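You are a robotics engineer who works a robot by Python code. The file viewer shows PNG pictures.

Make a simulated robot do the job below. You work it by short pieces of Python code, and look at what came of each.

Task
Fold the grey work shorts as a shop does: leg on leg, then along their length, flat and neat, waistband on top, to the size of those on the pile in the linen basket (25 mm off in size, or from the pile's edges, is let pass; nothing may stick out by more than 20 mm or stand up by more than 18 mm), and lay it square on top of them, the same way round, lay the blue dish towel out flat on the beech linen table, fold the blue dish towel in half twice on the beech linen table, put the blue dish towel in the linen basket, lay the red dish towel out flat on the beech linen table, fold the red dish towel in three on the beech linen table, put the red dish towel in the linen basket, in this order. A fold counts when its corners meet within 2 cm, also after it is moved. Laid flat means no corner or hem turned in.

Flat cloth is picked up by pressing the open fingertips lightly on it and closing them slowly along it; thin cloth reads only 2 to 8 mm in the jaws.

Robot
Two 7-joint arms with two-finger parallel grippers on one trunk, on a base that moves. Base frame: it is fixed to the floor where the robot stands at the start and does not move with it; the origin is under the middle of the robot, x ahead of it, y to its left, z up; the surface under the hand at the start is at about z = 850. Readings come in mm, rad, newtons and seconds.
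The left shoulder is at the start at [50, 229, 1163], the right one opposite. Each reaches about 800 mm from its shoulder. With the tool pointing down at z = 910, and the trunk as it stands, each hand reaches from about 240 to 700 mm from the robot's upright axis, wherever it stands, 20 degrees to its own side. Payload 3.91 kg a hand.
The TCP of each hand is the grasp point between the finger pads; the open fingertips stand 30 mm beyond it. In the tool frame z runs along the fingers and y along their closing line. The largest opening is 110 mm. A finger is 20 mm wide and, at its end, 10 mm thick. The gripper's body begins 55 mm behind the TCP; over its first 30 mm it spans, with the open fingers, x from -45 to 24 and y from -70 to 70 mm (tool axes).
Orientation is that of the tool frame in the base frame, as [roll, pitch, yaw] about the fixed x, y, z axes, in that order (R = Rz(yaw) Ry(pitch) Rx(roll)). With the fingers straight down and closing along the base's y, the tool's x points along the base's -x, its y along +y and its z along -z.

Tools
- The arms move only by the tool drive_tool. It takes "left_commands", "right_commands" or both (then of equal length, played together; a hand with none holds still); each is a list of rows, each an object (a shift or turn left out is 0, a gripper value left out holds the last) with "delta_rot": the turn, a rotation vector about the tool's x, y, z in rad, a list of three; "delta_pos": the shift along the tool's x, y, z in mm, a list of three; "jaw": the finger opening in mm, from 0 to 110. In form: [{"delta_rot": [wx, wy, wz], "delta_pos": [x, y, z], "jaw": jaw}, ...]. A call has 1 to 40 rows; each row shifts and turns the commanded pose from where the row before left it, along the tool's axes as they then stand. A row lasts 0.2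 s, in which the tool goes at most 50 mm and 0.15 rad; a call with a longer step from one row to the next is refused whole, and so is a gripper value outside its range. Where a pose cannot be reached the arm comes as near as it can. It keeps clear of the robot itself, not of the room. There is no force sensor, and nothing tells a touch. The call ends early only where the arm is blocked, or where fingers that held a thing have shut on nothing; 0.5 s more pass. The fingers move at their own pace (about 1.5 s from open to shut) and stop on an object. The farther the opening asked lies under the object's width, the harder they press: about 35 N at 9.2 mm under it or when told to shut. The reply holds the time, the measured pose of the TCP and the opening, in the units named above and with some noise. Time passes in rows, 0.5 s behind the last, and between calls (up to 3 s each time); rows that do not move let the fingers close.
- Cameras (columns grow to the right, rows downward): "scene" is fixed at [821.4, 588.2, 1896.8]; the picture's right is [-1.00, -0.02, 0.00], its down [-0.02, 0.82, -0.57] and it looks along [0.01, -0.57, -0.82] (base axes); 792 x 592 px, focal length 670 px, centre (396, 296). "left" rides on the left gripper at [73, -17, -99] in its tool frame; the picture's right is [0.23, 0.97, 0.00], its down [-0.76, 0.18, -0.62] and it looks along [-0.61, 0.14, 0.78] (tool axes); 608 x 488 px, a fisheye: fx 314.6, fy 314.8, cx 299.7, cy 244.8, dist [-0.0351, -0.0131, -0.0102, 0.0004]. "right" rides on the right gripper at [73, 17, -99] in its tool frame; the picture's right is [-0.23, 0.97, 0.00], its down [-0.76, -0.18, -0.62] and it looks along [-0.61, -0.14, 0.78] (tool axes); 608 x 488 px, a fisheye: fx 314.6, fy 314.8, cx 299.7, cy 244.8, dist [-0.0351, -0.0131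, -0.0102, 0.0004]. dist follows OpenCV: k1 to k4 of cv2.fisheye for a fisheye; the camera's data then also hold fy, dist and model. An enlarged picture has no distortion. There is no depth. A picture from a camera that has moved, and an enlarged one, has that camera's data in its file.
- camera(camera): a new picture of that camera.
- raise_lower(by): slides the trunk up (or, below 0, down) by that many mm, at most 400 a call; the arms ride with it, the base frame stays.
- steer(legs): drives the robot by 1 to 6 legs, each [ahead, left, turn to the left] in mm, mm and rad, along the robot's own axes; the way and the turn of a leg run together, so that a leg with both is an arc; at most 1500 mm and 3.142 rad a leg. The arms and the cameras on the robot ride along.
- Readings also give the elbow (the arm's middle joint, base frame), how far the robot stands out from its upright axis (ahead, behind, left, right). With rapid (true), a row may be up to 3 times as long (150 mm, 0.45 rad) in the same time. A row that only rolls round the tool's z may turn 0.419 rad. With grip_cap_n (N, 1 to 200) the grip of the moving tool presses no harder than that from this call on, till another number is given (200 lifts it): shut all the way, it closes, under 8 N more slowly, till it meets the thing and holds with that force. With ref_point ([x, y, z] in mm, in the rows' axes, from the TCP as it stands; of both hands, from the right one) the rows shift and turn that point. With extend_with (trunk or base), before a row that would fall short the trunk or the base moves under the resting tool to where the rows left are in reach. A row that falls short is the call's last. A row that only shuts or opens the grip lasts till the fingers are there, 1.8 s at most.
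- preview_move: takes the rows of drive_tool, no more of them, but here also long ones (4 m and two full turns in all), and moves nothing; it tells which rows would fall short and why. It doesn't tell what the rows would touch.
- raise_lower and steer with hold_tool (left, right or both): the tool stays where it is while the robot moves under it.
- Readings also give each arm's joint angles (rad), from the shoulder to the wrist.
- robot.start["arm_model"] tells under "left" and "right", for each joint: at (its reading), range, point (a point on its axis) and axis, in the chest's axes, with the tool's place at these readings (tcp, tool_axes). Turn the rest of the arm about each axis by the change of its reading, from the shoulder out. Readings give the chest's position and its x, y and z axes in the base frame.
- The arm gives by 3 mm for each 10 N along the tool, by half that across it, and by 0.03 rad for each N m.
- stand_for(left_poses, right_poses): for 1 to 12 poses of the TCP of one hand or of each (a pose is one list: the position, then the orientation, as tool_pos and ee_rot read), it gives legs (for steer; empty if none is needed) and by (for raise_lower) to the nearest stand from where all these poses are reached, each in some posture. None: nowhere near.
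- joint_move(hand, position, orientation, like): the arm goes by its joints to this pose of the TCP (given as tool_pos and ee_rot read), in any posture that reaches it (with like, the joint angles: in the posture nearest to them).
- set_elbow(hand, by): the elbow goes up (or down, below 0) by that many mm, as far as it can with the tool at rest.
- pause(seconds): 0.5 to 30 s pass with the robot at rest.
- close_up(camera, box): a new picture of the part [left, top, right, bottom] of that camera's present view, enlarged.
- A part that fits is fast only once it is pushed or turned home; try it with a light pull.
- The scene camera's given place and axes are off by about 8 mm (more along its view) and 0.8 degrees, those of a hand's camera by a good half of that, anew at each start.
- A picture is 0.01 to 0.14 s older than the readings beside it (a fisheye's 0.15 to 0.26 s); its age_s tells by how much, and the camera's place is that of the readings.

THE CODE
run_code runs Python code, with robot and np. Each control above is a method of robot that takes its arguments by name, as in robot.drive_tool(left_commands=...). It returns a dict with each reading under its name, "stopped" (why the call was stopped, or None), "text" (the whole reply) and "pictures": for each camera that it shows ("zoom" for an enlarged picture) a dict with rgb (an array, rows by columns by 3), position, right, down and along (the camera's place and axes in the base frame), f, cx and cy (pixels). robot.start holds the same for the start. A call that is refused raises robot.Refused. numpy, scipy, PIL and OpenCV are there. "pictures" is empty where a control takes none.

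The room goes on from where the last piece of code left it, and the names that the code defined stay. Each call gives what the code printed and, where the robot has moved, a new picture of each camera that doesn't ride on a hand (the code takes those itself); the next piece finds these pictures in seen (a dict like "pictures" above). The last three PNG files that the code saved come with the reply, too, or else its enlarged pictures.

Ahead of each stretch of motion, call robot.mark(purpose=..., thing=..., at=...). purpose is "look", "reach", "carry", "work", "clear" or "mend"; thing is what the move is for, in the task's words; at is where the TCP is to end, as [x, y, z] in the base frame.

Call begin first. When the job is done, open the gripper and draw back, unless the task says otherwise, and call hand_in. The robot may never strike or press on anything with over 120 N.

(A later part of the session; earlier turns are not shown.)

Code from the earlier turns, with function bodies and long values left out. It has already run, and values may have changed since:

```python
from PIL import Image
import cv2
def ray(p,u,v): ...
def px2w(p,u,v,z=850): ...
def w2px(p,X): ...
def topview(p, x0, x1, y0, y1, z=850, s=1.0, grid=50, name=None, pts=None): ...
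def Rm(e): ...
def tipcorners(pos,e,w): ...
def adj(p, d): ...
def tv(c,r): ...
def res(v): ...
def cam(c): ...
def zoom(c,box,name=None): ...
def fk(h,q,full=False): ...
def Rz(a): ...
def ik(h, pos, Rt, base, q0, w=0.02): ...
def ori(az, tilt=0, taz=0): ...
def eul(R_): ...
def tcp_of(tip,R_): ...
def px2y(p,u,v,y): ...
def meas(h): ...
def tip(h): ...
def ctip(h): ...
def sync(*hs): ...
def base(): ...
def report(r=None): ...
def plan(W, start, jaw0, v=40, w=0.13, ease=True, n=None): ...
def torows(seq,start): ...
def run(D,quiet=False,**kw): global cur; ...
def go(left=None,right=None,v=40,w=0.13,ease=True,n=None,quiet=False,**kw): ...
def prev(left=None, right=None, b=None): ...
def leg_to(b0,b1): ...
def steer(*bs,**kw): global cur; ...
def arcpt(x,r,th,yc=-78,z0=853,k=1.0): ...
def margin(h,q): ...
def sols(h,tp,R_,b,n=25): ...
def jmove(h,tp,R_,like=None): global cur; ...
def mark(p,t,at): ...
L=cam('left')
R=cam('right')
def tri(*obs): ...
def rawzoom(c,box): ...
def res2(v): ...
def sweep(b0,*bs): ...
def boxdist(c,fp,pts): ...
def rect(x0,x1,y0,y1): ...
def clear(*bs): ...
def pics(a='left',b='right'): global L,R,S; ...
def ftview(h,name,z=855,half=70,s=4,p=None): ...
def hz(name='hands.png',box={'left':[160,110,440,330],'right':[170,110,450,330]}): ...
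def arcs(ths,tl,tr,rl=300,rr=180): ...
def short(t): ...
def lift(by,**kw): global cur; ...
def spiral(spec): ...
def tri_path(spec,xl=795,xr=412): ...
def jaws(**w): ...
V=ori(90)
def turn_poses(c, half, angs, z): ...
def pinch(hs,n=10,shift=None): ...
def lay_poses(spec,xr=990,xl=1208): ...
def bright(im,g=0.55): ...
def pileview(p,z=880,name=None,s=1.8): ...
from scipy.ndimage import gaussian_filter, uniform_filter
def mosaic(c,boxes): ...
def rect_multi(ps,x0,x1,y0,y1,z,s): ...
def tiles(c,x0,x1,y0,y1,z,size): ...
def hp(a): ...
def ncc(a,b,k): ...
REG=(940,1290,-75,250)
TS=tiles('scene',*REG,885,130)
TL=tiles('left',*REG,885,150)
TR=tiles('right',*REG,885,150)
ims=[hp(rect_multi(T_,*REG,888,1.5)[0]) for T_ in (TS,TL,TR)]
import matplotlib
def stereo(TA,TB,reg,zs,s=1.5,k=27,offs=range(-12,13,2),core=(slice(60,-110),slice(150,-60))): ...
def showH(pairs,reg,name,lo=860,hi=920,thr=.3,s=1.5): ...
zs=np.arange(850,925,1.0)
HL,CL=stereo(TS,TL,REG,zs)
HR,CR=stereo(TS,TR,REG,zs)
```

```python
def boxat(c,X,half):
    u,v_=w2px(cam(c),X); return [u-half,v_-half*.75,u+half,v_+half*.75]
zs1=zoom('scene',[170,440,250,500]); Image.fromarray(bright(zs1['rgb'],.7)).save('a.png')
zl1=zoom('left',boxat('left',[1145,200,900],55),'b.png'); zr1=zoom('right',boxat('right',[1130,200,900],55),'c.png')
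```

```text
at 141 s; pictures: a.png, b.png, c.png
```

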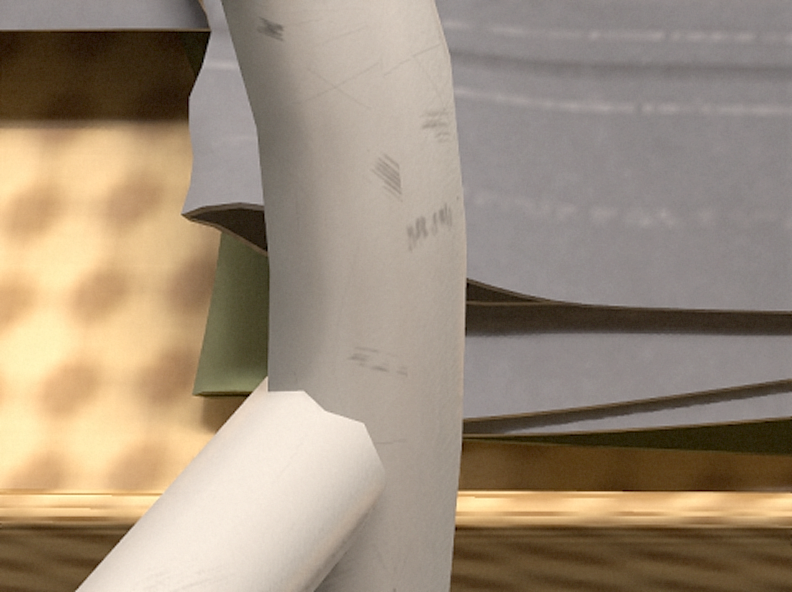

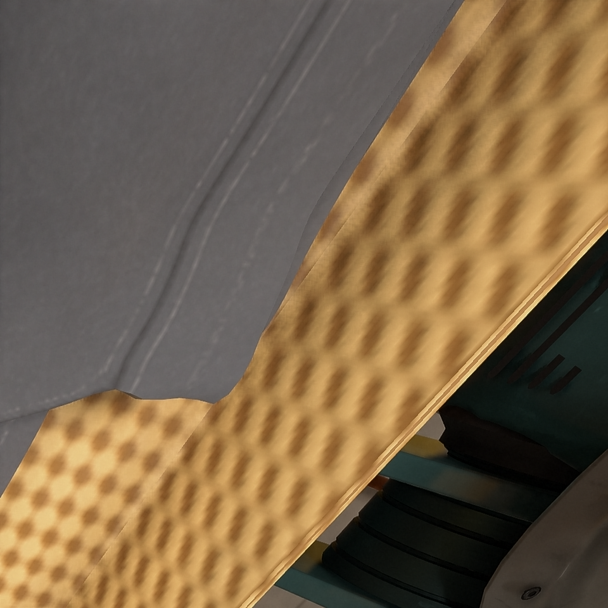

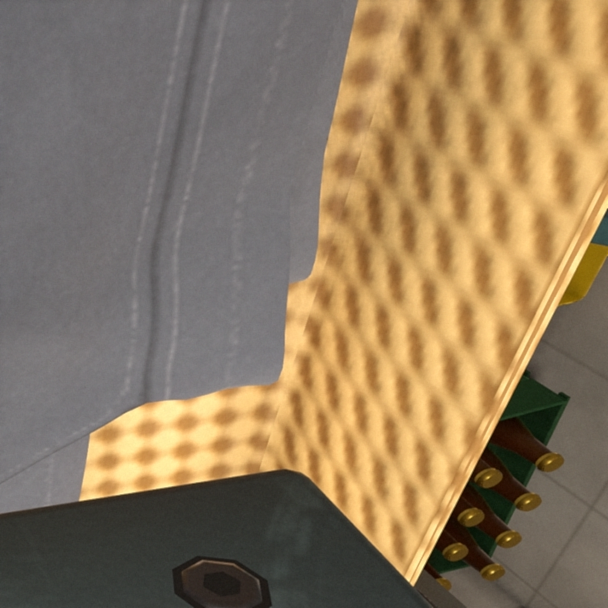

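```python
print('corner',tri((zs1,183,214),(zl1,217,404)),tri((zs1,183,214),(zr1,275,382)))
print('crest',tri((zs1,235,203),(zl1,240,380)),tri((zs1,235,203),(zr1,284,362)))
print('inner corner',px2w(zr1,308,279,880), px2w(zs1,193,395,872))
```

```text
corner (array([1151.4,  204.8,  908.6]), array([2.5, 2.5])) (array([1147.2,  206. ,  910.7]), array([1., 1.]))
crest (array([1142.7,  204. ,  911.3]), array([2.5, 2.5])) (array([1138.3,  205.1,  912.6]), array([1.5, 1.5]))
inner corner [1132.759  234.219  880.   ] [1153.431  220.615  872.   ]
at 141 s; pictures: none, as the robot has not moved
```

```python
V0=ori(0)
Lw=[([1150,170,950],V0,20),([1140,187,915],V0,20),([1140,187,882],V0,20)]
Rw=[([982,170,950],V0,20),([976,190,915],V0,20),([976,190,882],V0,20)]
t=prev(Lw,Rw);print(t)
if 'every row' in t:
    mark('work','grey work shorts',[1140,187,908])
    go(left=Lw,right=Rw,v=26)
    hz(box={'left':[170,90,430,300],'right':[170,90,430,300]})
```

```text
right hand would fall short: row 3 (row 3: joint 3, 7 at its end (1 is at the shoulder); short by 9.0 mm and 0.0 rad; another posture of the arm reaches the last pose; with extend_with the robot looks for a place from which the rows are in reach)
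at 141 s; pictures: scene
```

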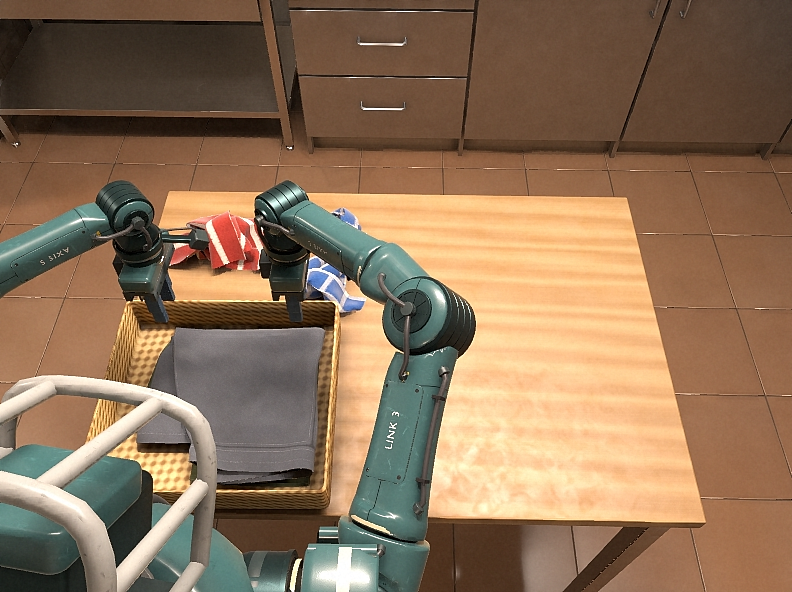

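```python
VL=ori(75);VR=ori(20)
Lw=[([1165,160,955],ori(60),14),([1141,192,920],VL,12),([1141,192,882],VL,12)]
Rw=[([982,160,955],VR,20),([977,188,920],VR,20),([977,188,882],VR,20)]
t=prev(Lw,Rw);print(t)
if 'every row' in t:
    mark('work','grey work shorts',[1141,192,908])
    go(left=Lw,right=Rw,v=26)
    hz(box={'left':[170,90,430,300],'right':[170,90,430,300]})
```

```text
every row is in reach
left tip [1141.2  192.1  882.8] err [0.2 0.1 0.8] rot 0.3 w 11.5 q [1.862, 0.346, -2.068, 2.117, -1.531, 1.098, 1.419]
right tip [977.6 187.6 882.2] err [ 0.6 -0.4  0.2] rot 0.1 w 18.4 q [2.07, 0.443, -2.327, 2.217, -1.478, 0.901, 2.796]
base [1087.3  517.7  -89.4 1162.8] t 144.5 stopped None
at 145 s; pictures: scene, hands.png
```

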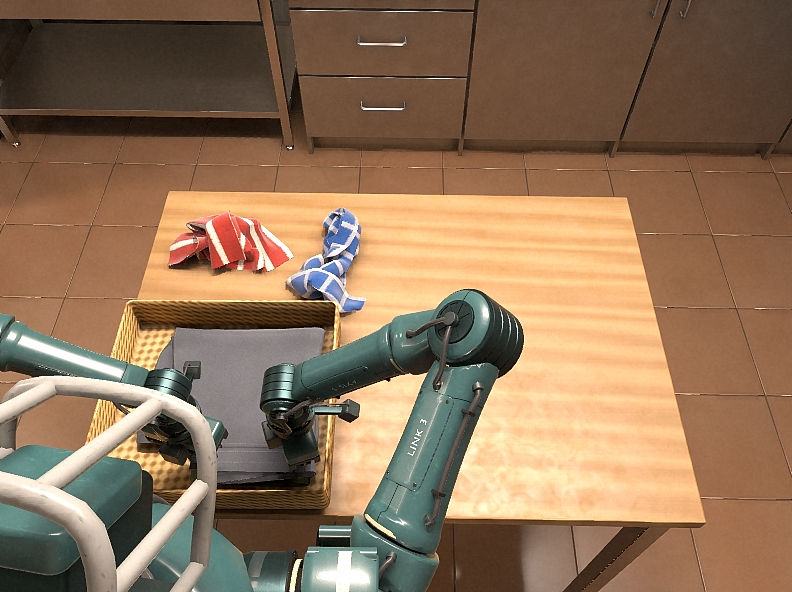

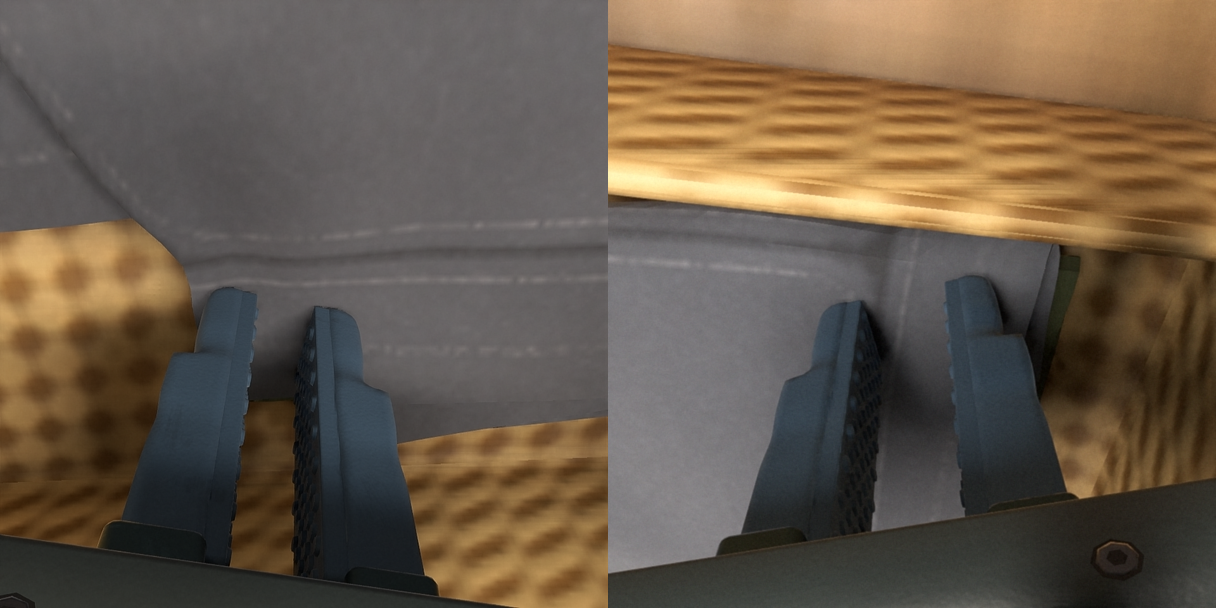

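```python
go(left=[([1141,192,875],VL,12)],right=[([977,188,875],VR,20)],v=3)
```

```text
left tip [1140.7  192.   878.7] err [-0.3  0.   3.7] rot 0.3 w 11.5 q [1.854, 0.344, -2.073, 2.114, -1.543, 1.094, 1.422]
right tip [978.3 187.4 878.4] err [ 1.3 -0.6  3.4] rot 0.5 w 20.9 q [2.005, 0.482, -2.272, 2.217, -1.534, 0.958, 2.815]
base [1087.7  518.3  -89.4 1162.2] t 145.9 stopped None
at 146 s; pictures: scene
```

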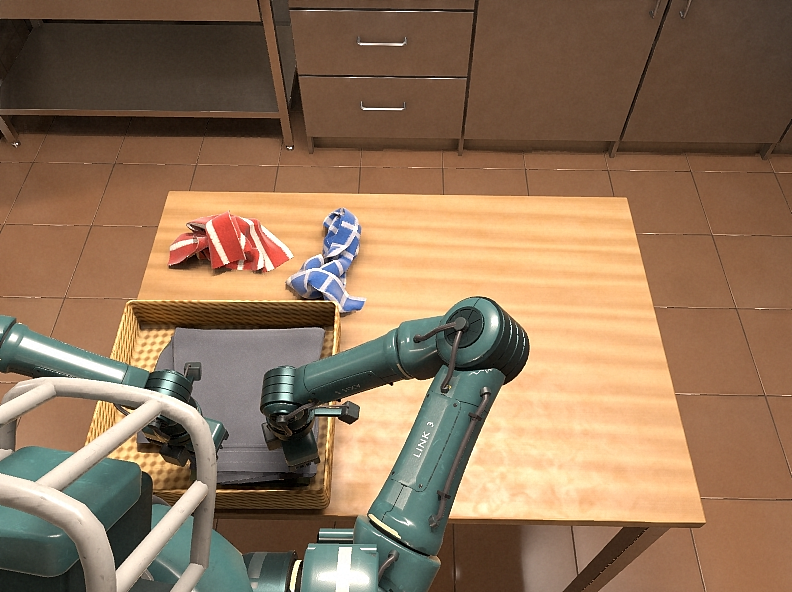

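```python
mark('clear','grey work shorts',[1200,100,1060])
go(left=[([1141,192,930],VL,40),([1190,110,1030],ori(90),70)],right=[([977,188,930],VR,30),([975,100,1030],ori(60),70)],v=30)
pics(); zs1=zoom('scene',[160,420,340,520]); Image.fromarray(bright(zs1['rgb'],.7)).save('a.png')
zl1=zoom('left',boxat('left',[1145,200,900],55),'b.png'); zr1=zoom('right',boxat('right',[990,200,900],55),'c.png')
```

```text
left tip [1190.3  110.  1030.2] err [ 0.3 -0.   0.2] rot 0.4 w 71.1 q [2.084, 0.545, -1.897, 1.881, -1.162, 1.403, 1.227]
right tip [ 975.4   99.8 1030. ] err [ 0.4 -0.2  0. ] rot 0.2 w 70.8 q [2.143, 0.565, -1.984, 1.871, -1.129, 1.367, 1.693]
base [1087.5  517.5  -89.4 1162.7] t 148.4 stopped None
at 148 s; pictures: scene, a.png, b.png, c.png
```

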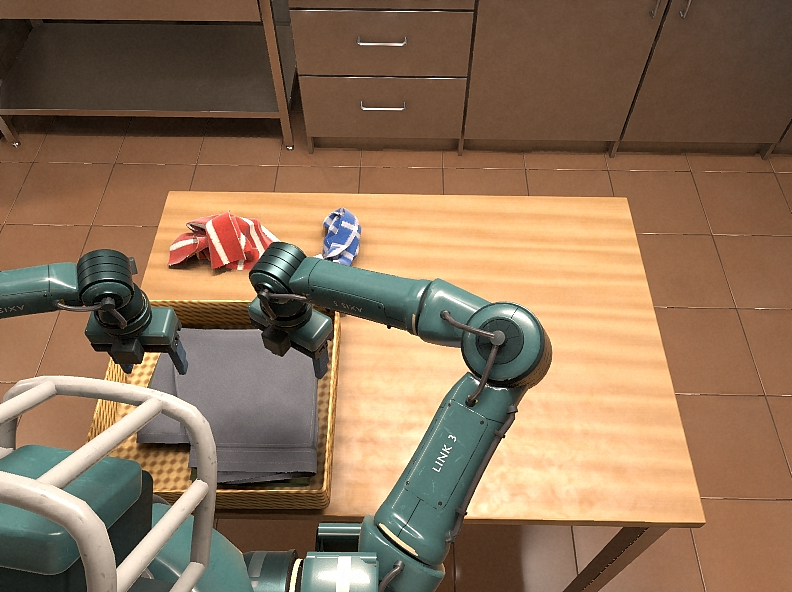

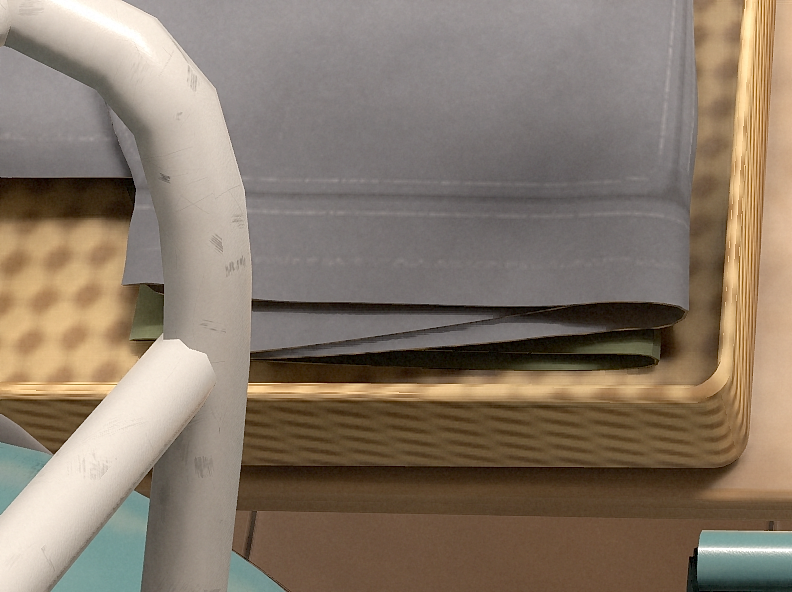

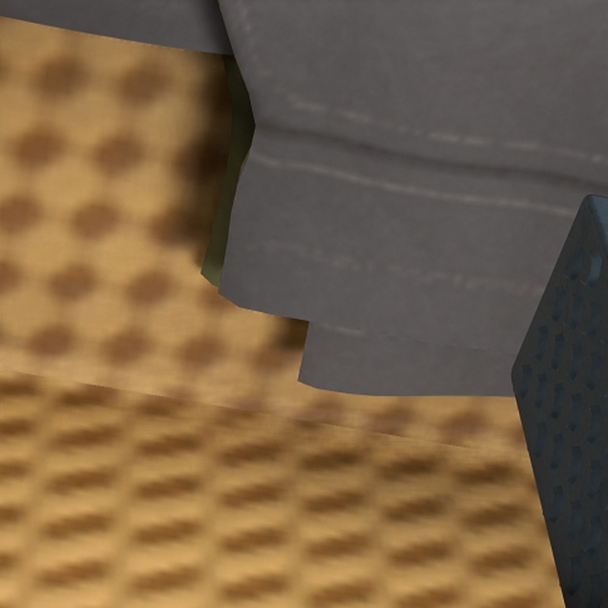

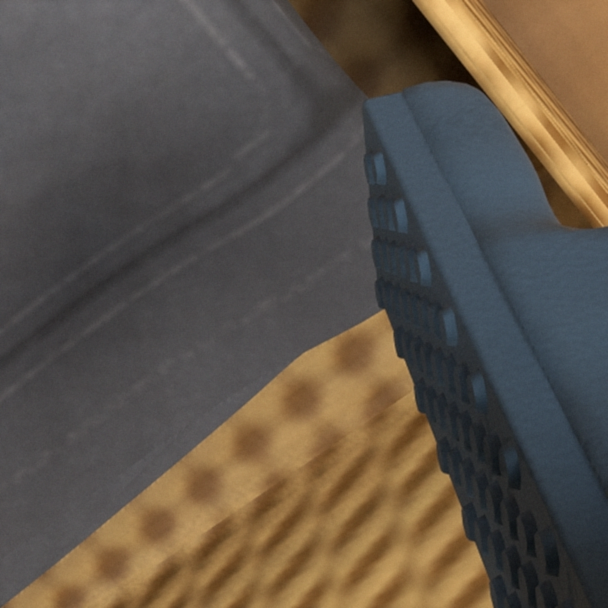

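```python
print('corner',tri((zs1,123,283),(zl1,219,292)),'inner',px2w(zl1,299,381,882),'centre end',px2w(zs1,689,311,890))
TS=tiles('scene',*REG,885,130);TL=tiles('left',*REG,885,170);TR=tiles('right',*REG,885,170)
HL,CL=stereo(TS,TL,REG,zs);HR,CR=stereo(TS,TR,REG,zs)
showH([(HL,CL),(HR,CR)],REG,'a.png'); Image.fromarray(np.hstack([pileview(L,z=890,s=1.4),pileview(R,z=890,s=1.4)])).save('b.png')
```

```text
corner (array([1157. ,  206. ,  887.3]), array([2.3, 2.3])) inner [1137.752  227.747  882.   ] centre end [950.801 213.462 890.   ]
{-12: 0.267, -10: 0.278, -8: 0.28, -6: 0.275, -4: 0.269, -2: 0.264, 0: 0.259, 2: 0.276, 4: 0.354, 6: 0.493, 8: 0.5, 10: 0.344, 12: 0.276, 7: 0.528, 9: 0.427}
{-12: 0.294, -10: 0.298, -8: 0.299, -6: 0.291, -4: 0.295, -2: 0.309, 0: 0.312, 2: 0.284, 4: 0.271, 6: 0.273, 8: 0.269, 10: 0.268, 12: 0.266, -1: 0.314, 1: 0.299}
at 148 s; pictures: a.png, b.png
```

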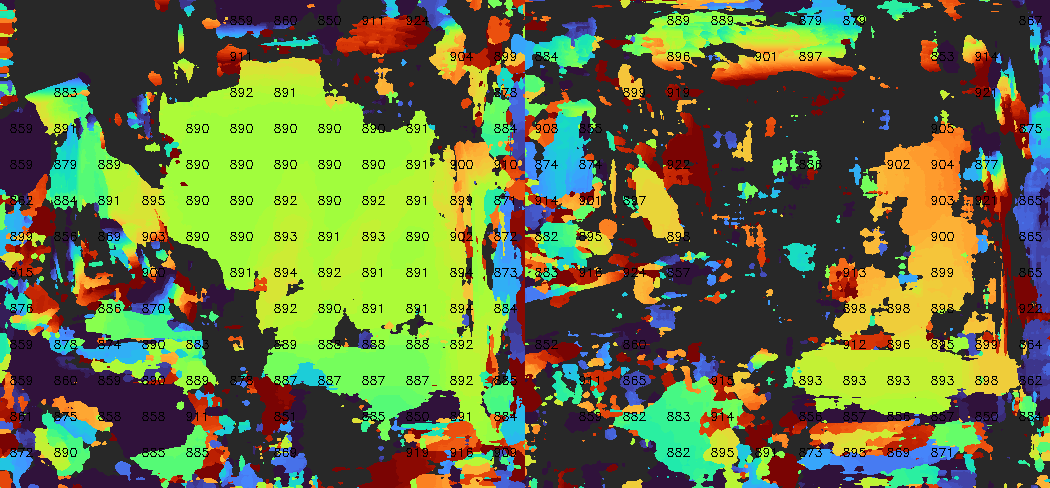

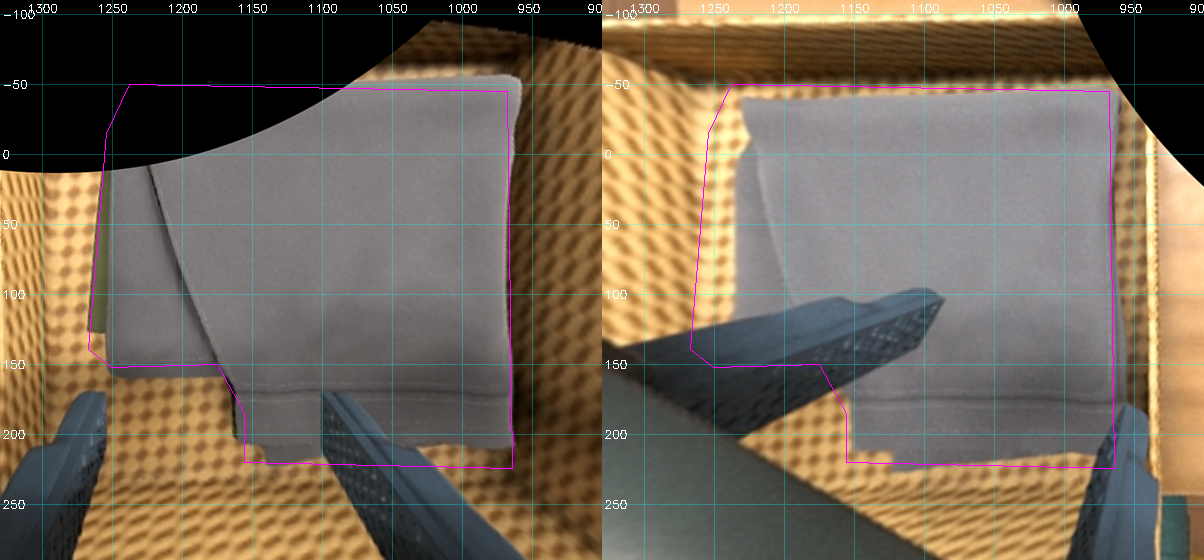

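```python
Lw=[([1185,-20,960],V,60),([1183,-33,920],V,60),([1183,-33,888],V,60),([1183,-33,878],V,60)]
Rw=[([1008,-20,960],V,60),([1010,-33,920],V,60),([1010,-33,888],V,60),([1010,-33,878],V,60)]
t=prev(Lw,Rw);print(t)
if 'every row' in t:
    mark('work','grey work shorts',[1183,-33,908])
    go(left=Lw,right=Rw,v=22)
    hz(box={'left':[130,90,470,330],'right':[140,90,480,330]})
```

```text
every row is in reach
left tip [1183.2  -33.9  882.6] err [ 0.2 -0.9  4.6] rot 0.4 w 59.6 q [1.689, 0.278, -1.995, 1.206, -1.312, 1.248, 0.85]
right tip [1011.4  -34.1  882.9] err [ 1.4 -1.1  4.9] rot 0.5 w 58.2 q [1.693, 0.257, -1.998, 1.206, -1.314, 1.244, 0.892]
base [1087.5  518.8  -89.4 1163.2] t 151.6 stopped None
at 152 s; pictures: scene, hands.png
```

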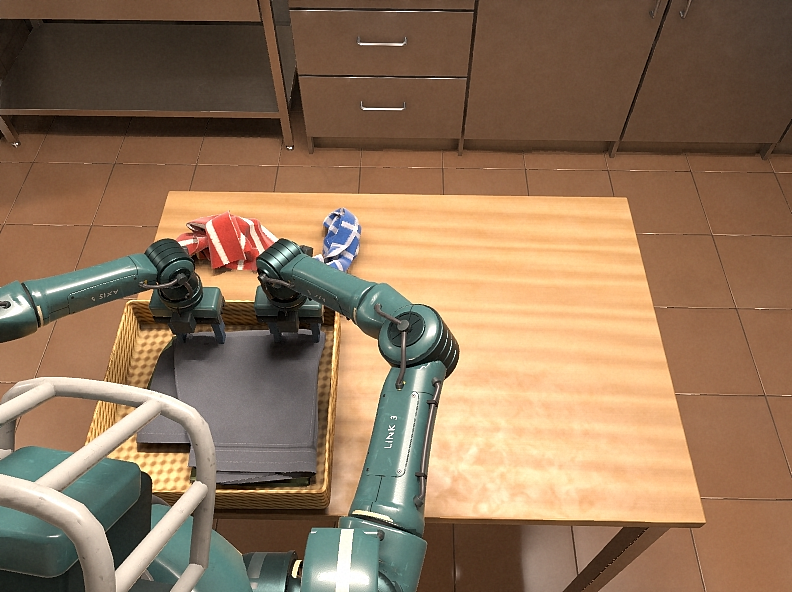

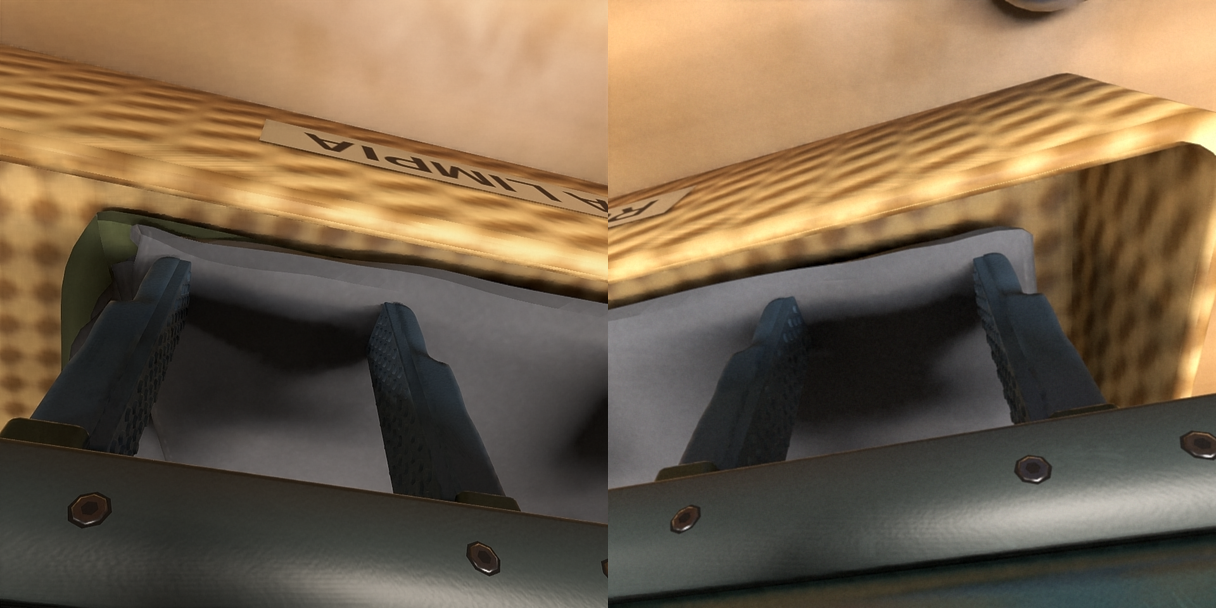

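```python
mark('clear','grey work shorts',[1200,-90,1090])
Lw=[([1183,-33,945],V,60),([1215,-90,1060],ori(90,15,-90),60)]
Rw=[([1010,-33,945],V,60),([965,-90,1060],ori(90,15,-90),60)]
go(left=Lw,right=Rw,v=30)
pics()
TS=tiles('scene',*REG,885,130);TL=tiles('left',*REG,885,170);TR=tiles('right',*REG,885,170)
HL,CL=stereo(TS,TL,REG,zs);HR,CR=stereo(TS,TR,REG,zs)
showH([(HL,CL),(HR,CR)],REG,'a.png'); Image.fromarray(np.hstack([pileview(L,z=890,s=1.2),pileview(R,z=890,s=1.2),pileview(zoom('scene',[60,280,360,530]),z=890,s=1.2)])).save('b.png')
```

```text
left tip [1216.3  -90.  1061.1] err [ 1.3 -0.   1.1] rot 0.1 w 59.6 q [1.984, 0.356, -1.92, 1.206, -1.325, 1.351, 0.787]
right tip [ 966.   -90.6 1060.2] err [ 1.  -0.6  0.2] rot 0.3 w 61.0 q [1.991, 0.37, -1.929, 1.227, -1.33, 1.346, 0.808]
base [1087.5  517.4  -89.4 1162.9] t 153.9 stopped None
{-12: 0.251, -10: 0.255, -8: 0.257, -6: 0.258, -4: 0.26, -2: 0.255, 0: 0.248, 2: 0.246, 4: 0.251, 6: 0.261, 8: 0.281, 10: 0.33, 12: 0.279, 9: 0.315, 11: 0.311}
{-12: 0.24, -10: 0.24, -8: 0.239, -6: 0.239, -4: 0.241, -2: 0.244, 0: 0.249, 2: 0.252, 4: 0.271, 6: 0.263, 8: 0.248, 10: 0.247, 12: 0.246, 3: 0.258, 5: 0.274}
at 154 s; pictures: scene, hands.png, a.png, b.png
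```

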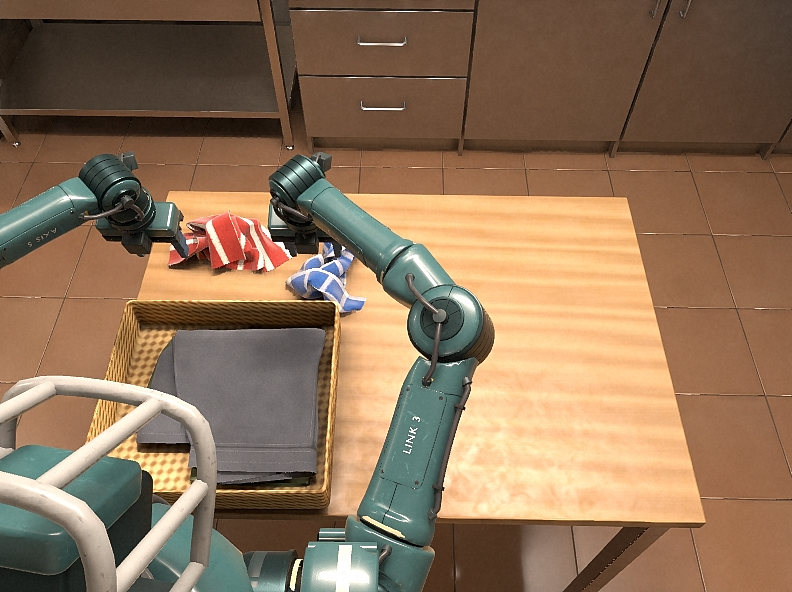

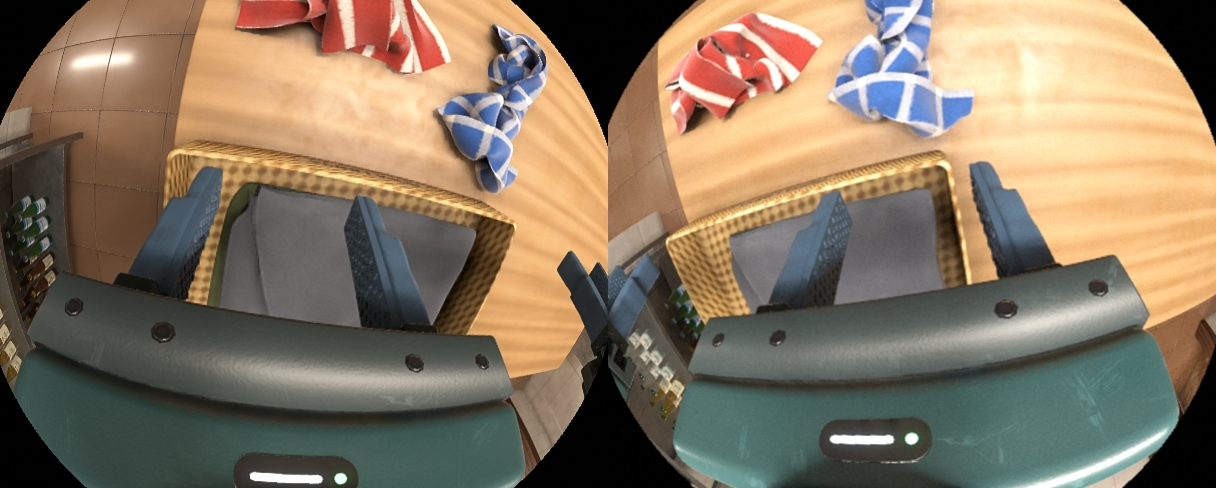

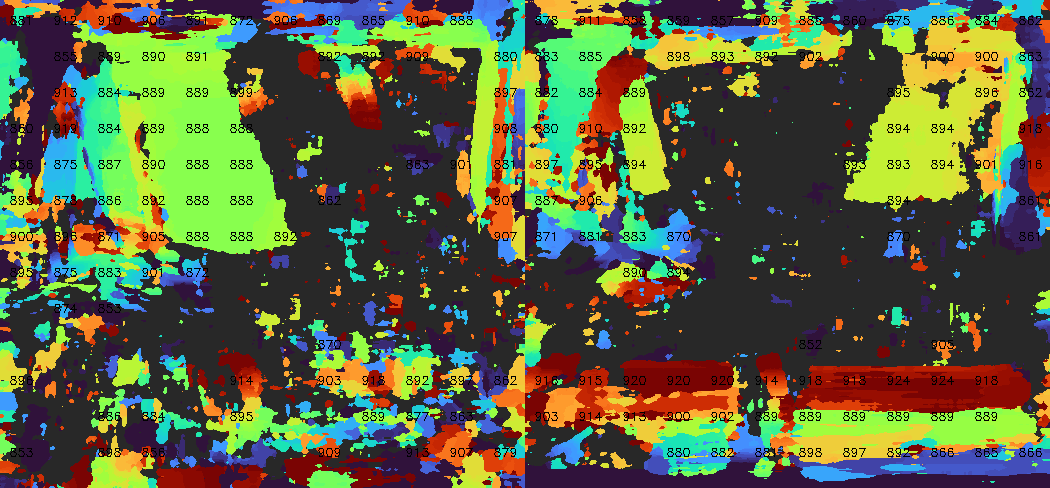

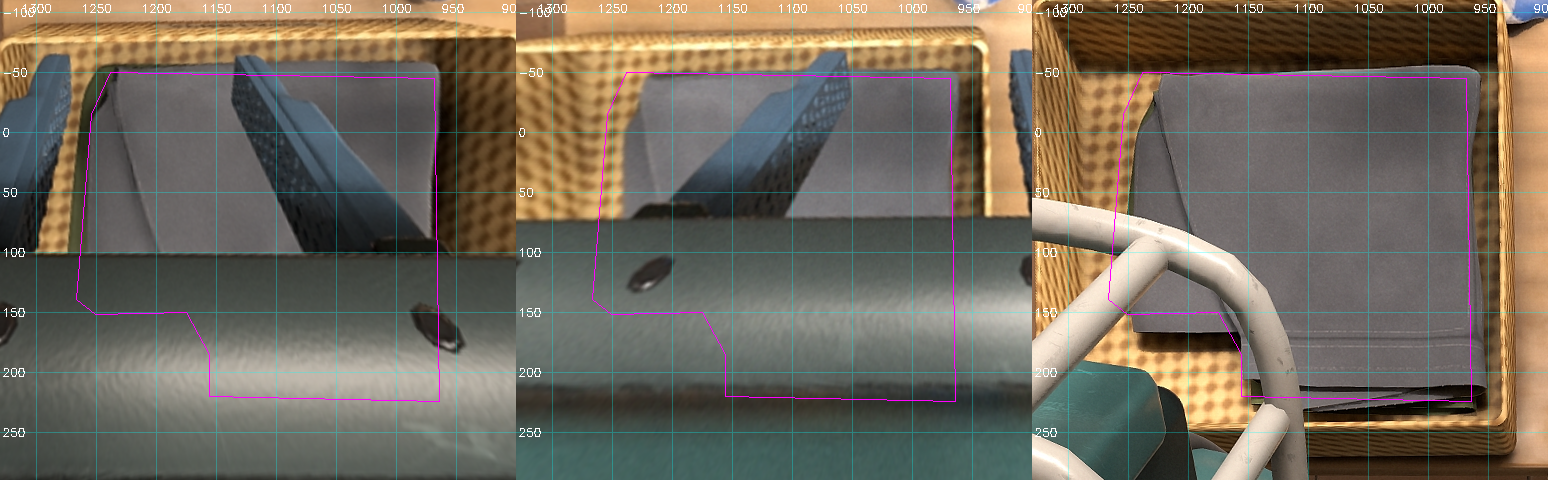

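```python
zbR=zoom('right',[205,0,385,150],'a.png'); zbL=zoom('left',[410,10,580,205],'b.png')
zrL=zoom('left',[225,0,465,100]); zrR=zoom('right',[45,0,225,145]); Image.fromarray(np.hstack([zrL['rgb'],zrR['rgb']])).save('c.png')
```

```text
at 154 s; pictures: a.png, b.png, c.png
```

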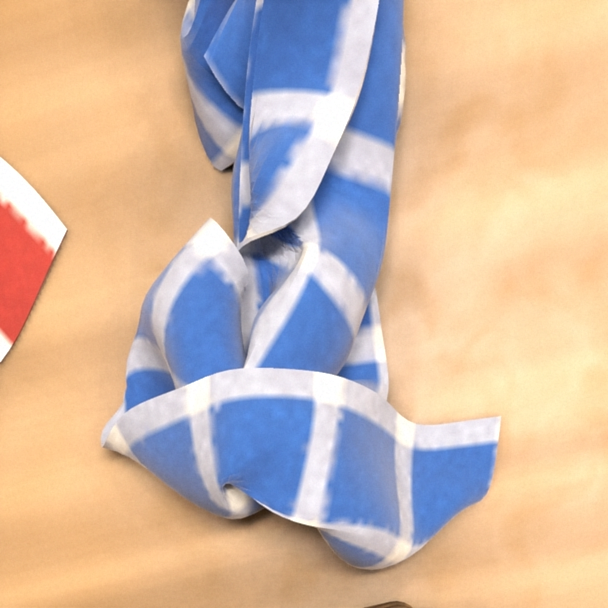

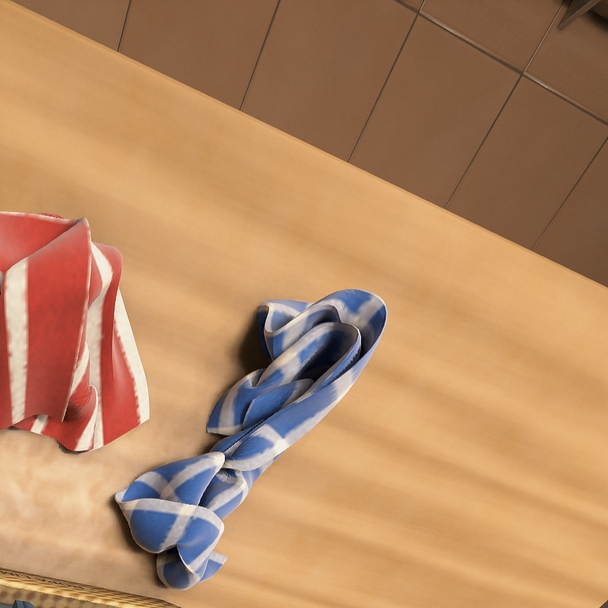

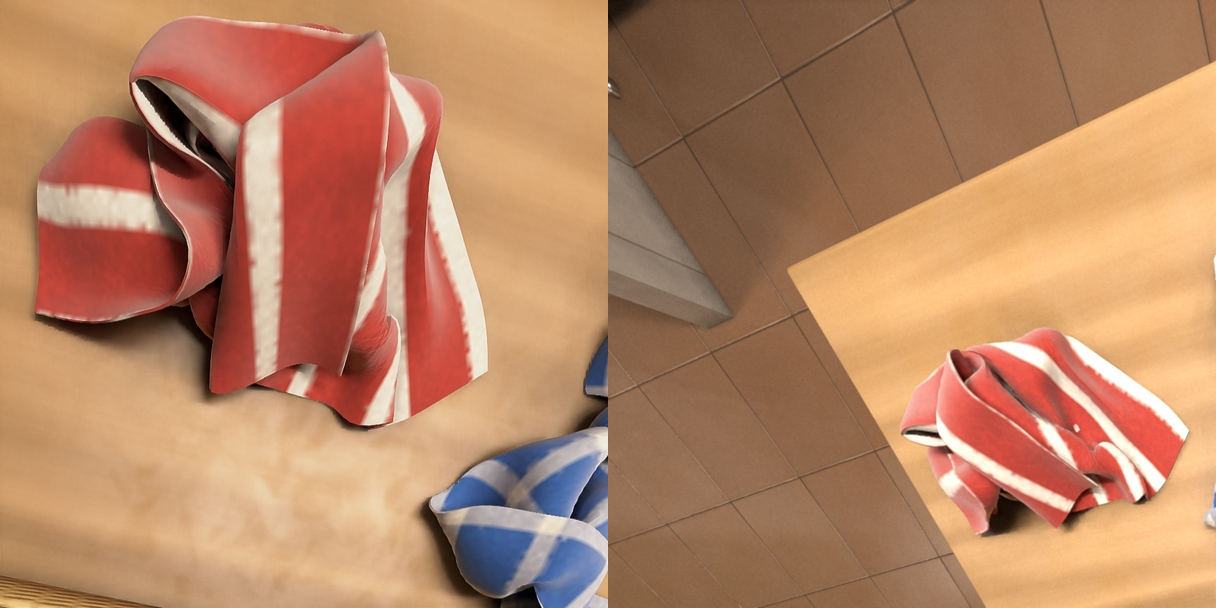

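```python
zbL=zoom('left',[430,85,530,200],'a.png'); zbR=zoom('right',[215,25,375,145],'b.png'); zbS=zoom('scene',[278,245,378,320],'c.png')
```

```text
at 154 s; pictures: a.png, b.png, c.png
```

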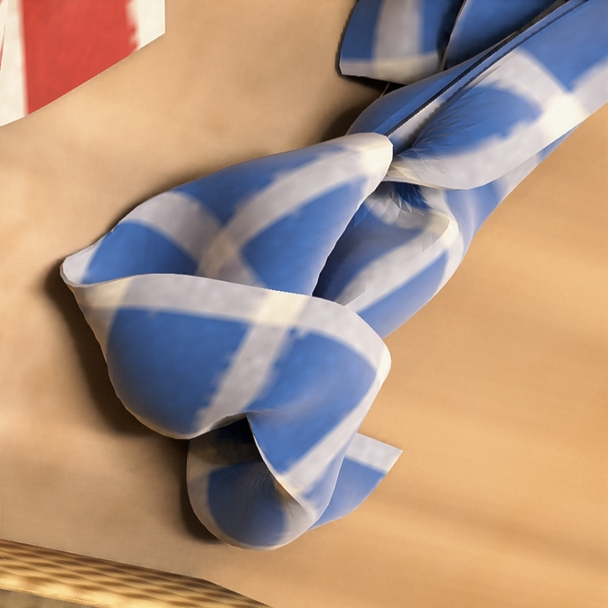

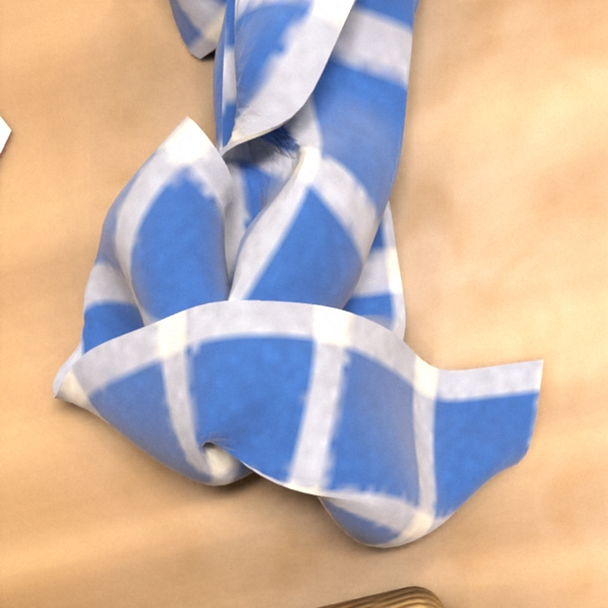

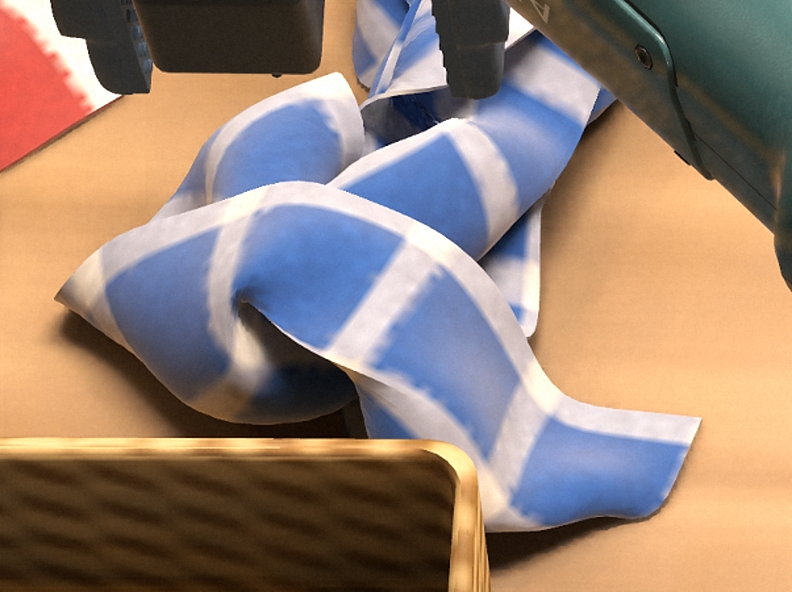

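```python
print('A',tri((zbL,402,450),(zbR,543,360),(zbS,701,418)))
print('edge knee',tri((zbR,528,455),(zbS,655,515)),tri((zbR,528,455),(zbS,655,515),(zbL,352,505)))
print('x1',tri((zbR,425,383),(zbS,540,397)),'x2',tri((zbL,372,357),(zbR,331,327),(zbS,428,243)),'x3',tri((zbL,283,308),(zbR,172,338),(zbS,245,207)))
print('x11',tri((zbR,425,523),(zbS,495,505)))
print('tip',tri((zbL,63,270),(zbR,55,392),(zbS,56,298)))
```

```text
A (array([ 890.4, -149.3,  852.3]), array([4.1, 4.9, 1.9]))
edge knee (array([ 899.7, -118. ,  855.9]), array([1.6, 1.6])) (array([ 899.2, -123.3,  851.6]), array([6. , 1.6, 7.1]))
x1 (array([ 929.5, -146.4,  863.9]), array([2.6, 2.6])) x2 (array([ 956. , -170.1,  892.8]), array([4.7, 6.1, 2.8])) x3 (array([1000.1, -175.5,  900.9]), array([4.7, 5.7, 3.1]))
x11 (array([ 936.9, -105.5,  877.9]), array([2.7, 2.7]))
tip (array([1050.9, -176.2,  860.6]), array([5.5, 6.7, 3.3]))
at 154 s; pictures: none, as the robot has not moved
```

```python
mark('reach','blue dish towel',[912,-138,886])
steer((705,448,-90))
OA=ori(105,7,105)
Lw=[([905,-142,960],OA,40),([911,-137,905],OA,32)]
Rw=[([520,-60,1080],ori(90,20,-90),60),([480,20,1090],ori(90,25,-90),60)]
t=prev(Lw+[([911,-137,853],OA,32)],Rw+Rw[-1:]);print(t)
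if 'every row' in t:
    go(left=Lw,right=Rw)
    pics(); ftview('left','a.png',z=856,half=70,s=5)
```

```text
left tip [ 819.4 -160.3 1060.5] err [0. 0. 0.] rot 0.0 w 59.6 q [1.983, 0.354, -1.92, 1.206, -1.326, 1.351, 0.789]
right tip [ 569.4 -156.9 1060. ] err [0. 0. 0.] rot 0.0 w 61.0 q [1.991, 0.37, -1.929, 1.227, -1.33, 1.346, 0.806]
base [ 700.7  449.3  -90.4 1162.9] t 157.6 stopped None
[670.0, 300.0, 390.0, 400.0]
every row is in reach
left tip [ 912.6 -137.1  904.5] err [ 1.6 -0.1 -0.5] rot 0.1 w 32.2 q [1.672, 0.414, -1.969, 0.934, -1.192, 1.438, 0.721]
right tip [ 481.4   20.  1090.4] err [1.4 0.  0.4] rot 0.2 w 61.0 q [2.321, 0.997, -1.955, 2.192, -1.501, 1.379, 1.15]
base [ 702.1  449.1  -90.4 1162.5] t 159.9 stopped None
at 160 s; pictures: scene, hands.png, a.png
```

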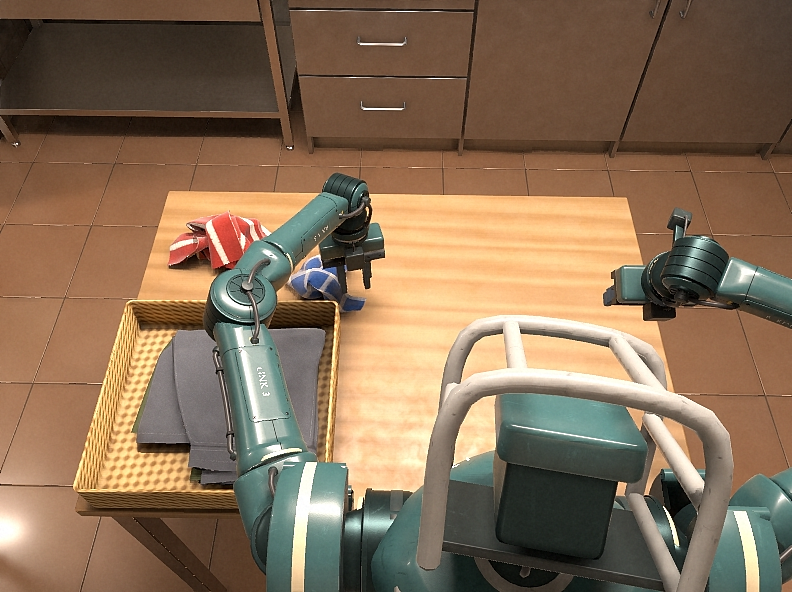

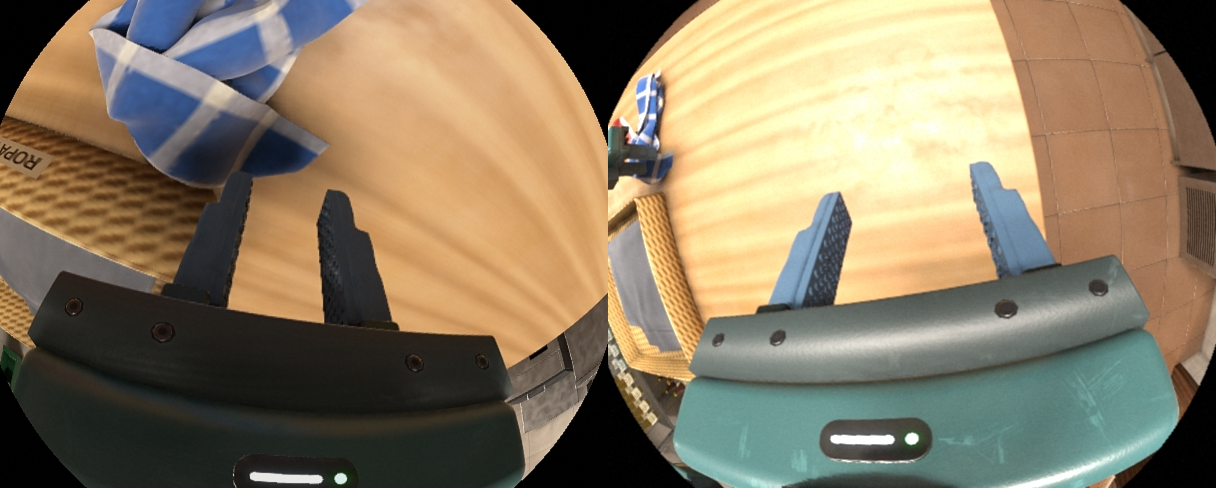

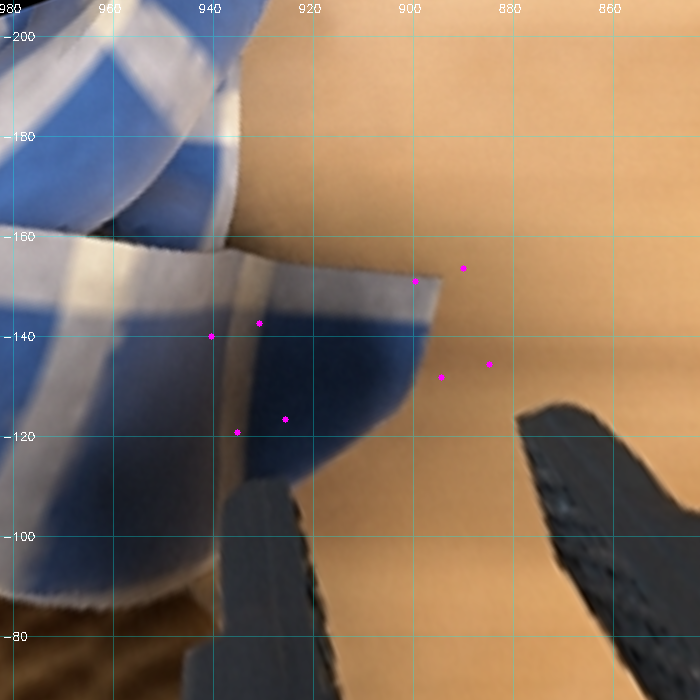

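```python
OA=ori(100,7,100)
go(left=[([917,-145,875],OA,30),([917,-145,853.5],OA,30)],v=12)
hz(box={'left':[170,90,430,300],'right':[0,50,150,200]})
```

```text
left tip [ 918.3 -145.1  856.9] err [ 1.3 -0.1  3.4] rot 0.1 w 29.4 q [1.569, 0.363, -1.969, 0.812, -1.222, 1.386, 0.572]
right tip [ 481.3   20.5 1090.8] err [1.3 0.5 0.8] rot 0.2 w 61.0 q [2.321, 0.997, -1.955, 2.19, -1.501, 1.379, 1.15]
base [ 702.   449.8  -90.4 1162.7] t 161.3 stopped None
at 161 s; pictures: scene, hands.png
```

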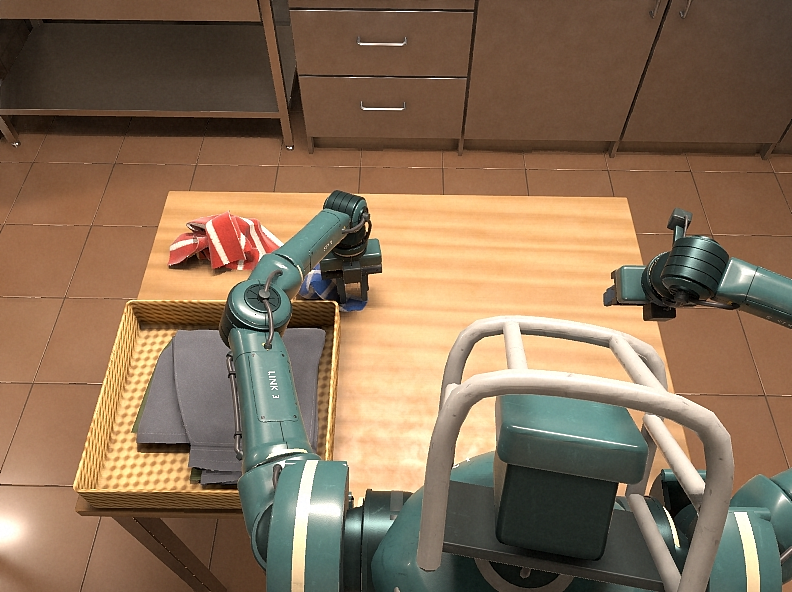

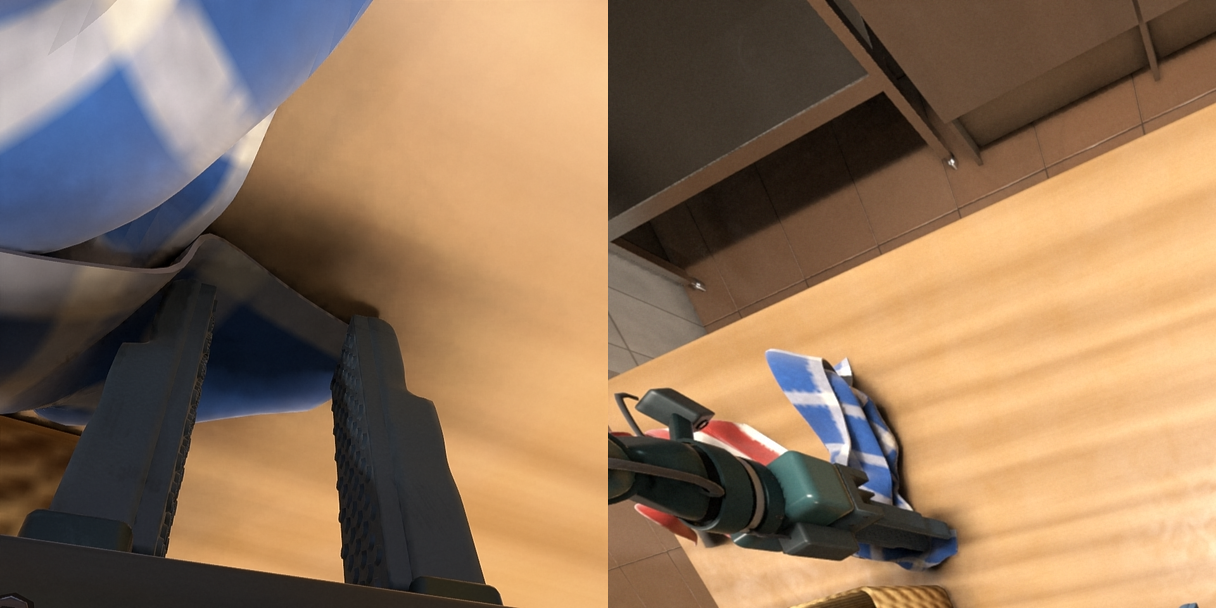

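```python
pinch(['left'],7)
mark('carry','blue dish towel',[760,-120,1430])
go(left=[([905,-147,910],OA)],v=18)
hz(box={'left':[170,90,430,300],'right':[0,50,150,200]})
```

```text
left tip [ 919.1 -145.9  856.9] err [ 2.1 -0.9  3.4] rot 0.5 w 0.0 q [1.571, 0.363, -1.972, 0.813, -1.227, 1.384, 0.579]
right tip [ 481.4   20.5 1090.7] err [1.4 0.5 0.7] rot 0.2 w 61.0 q [2.321, 0.997, -1.955, 2.19, -1.501, 1.379, 1.148]
base [ 702.2  449.8  -90.4 1162.5] t 164.1 stopped None
left tip [ 905.8 -147.2  910. ] err [ 0.8 -0.2  0. ] rot 0.1 w 0.0 q [1.66, 0.36, -1.946, 0.846, -1.208, 1.473, 0.614]
right tip [ 481.4   19.9 1090.5] err [ 1.4 -0.1  0.5] rot 0.2 w 61.0 q [2.321, 0.997, -1.955, 2.19, -1.499, 1.379, 1.148]
base [ 701.9  449.2  -90.4 1162.4] t 165.4 stopped None
at 165 s; pictures: scene, hands.png
```

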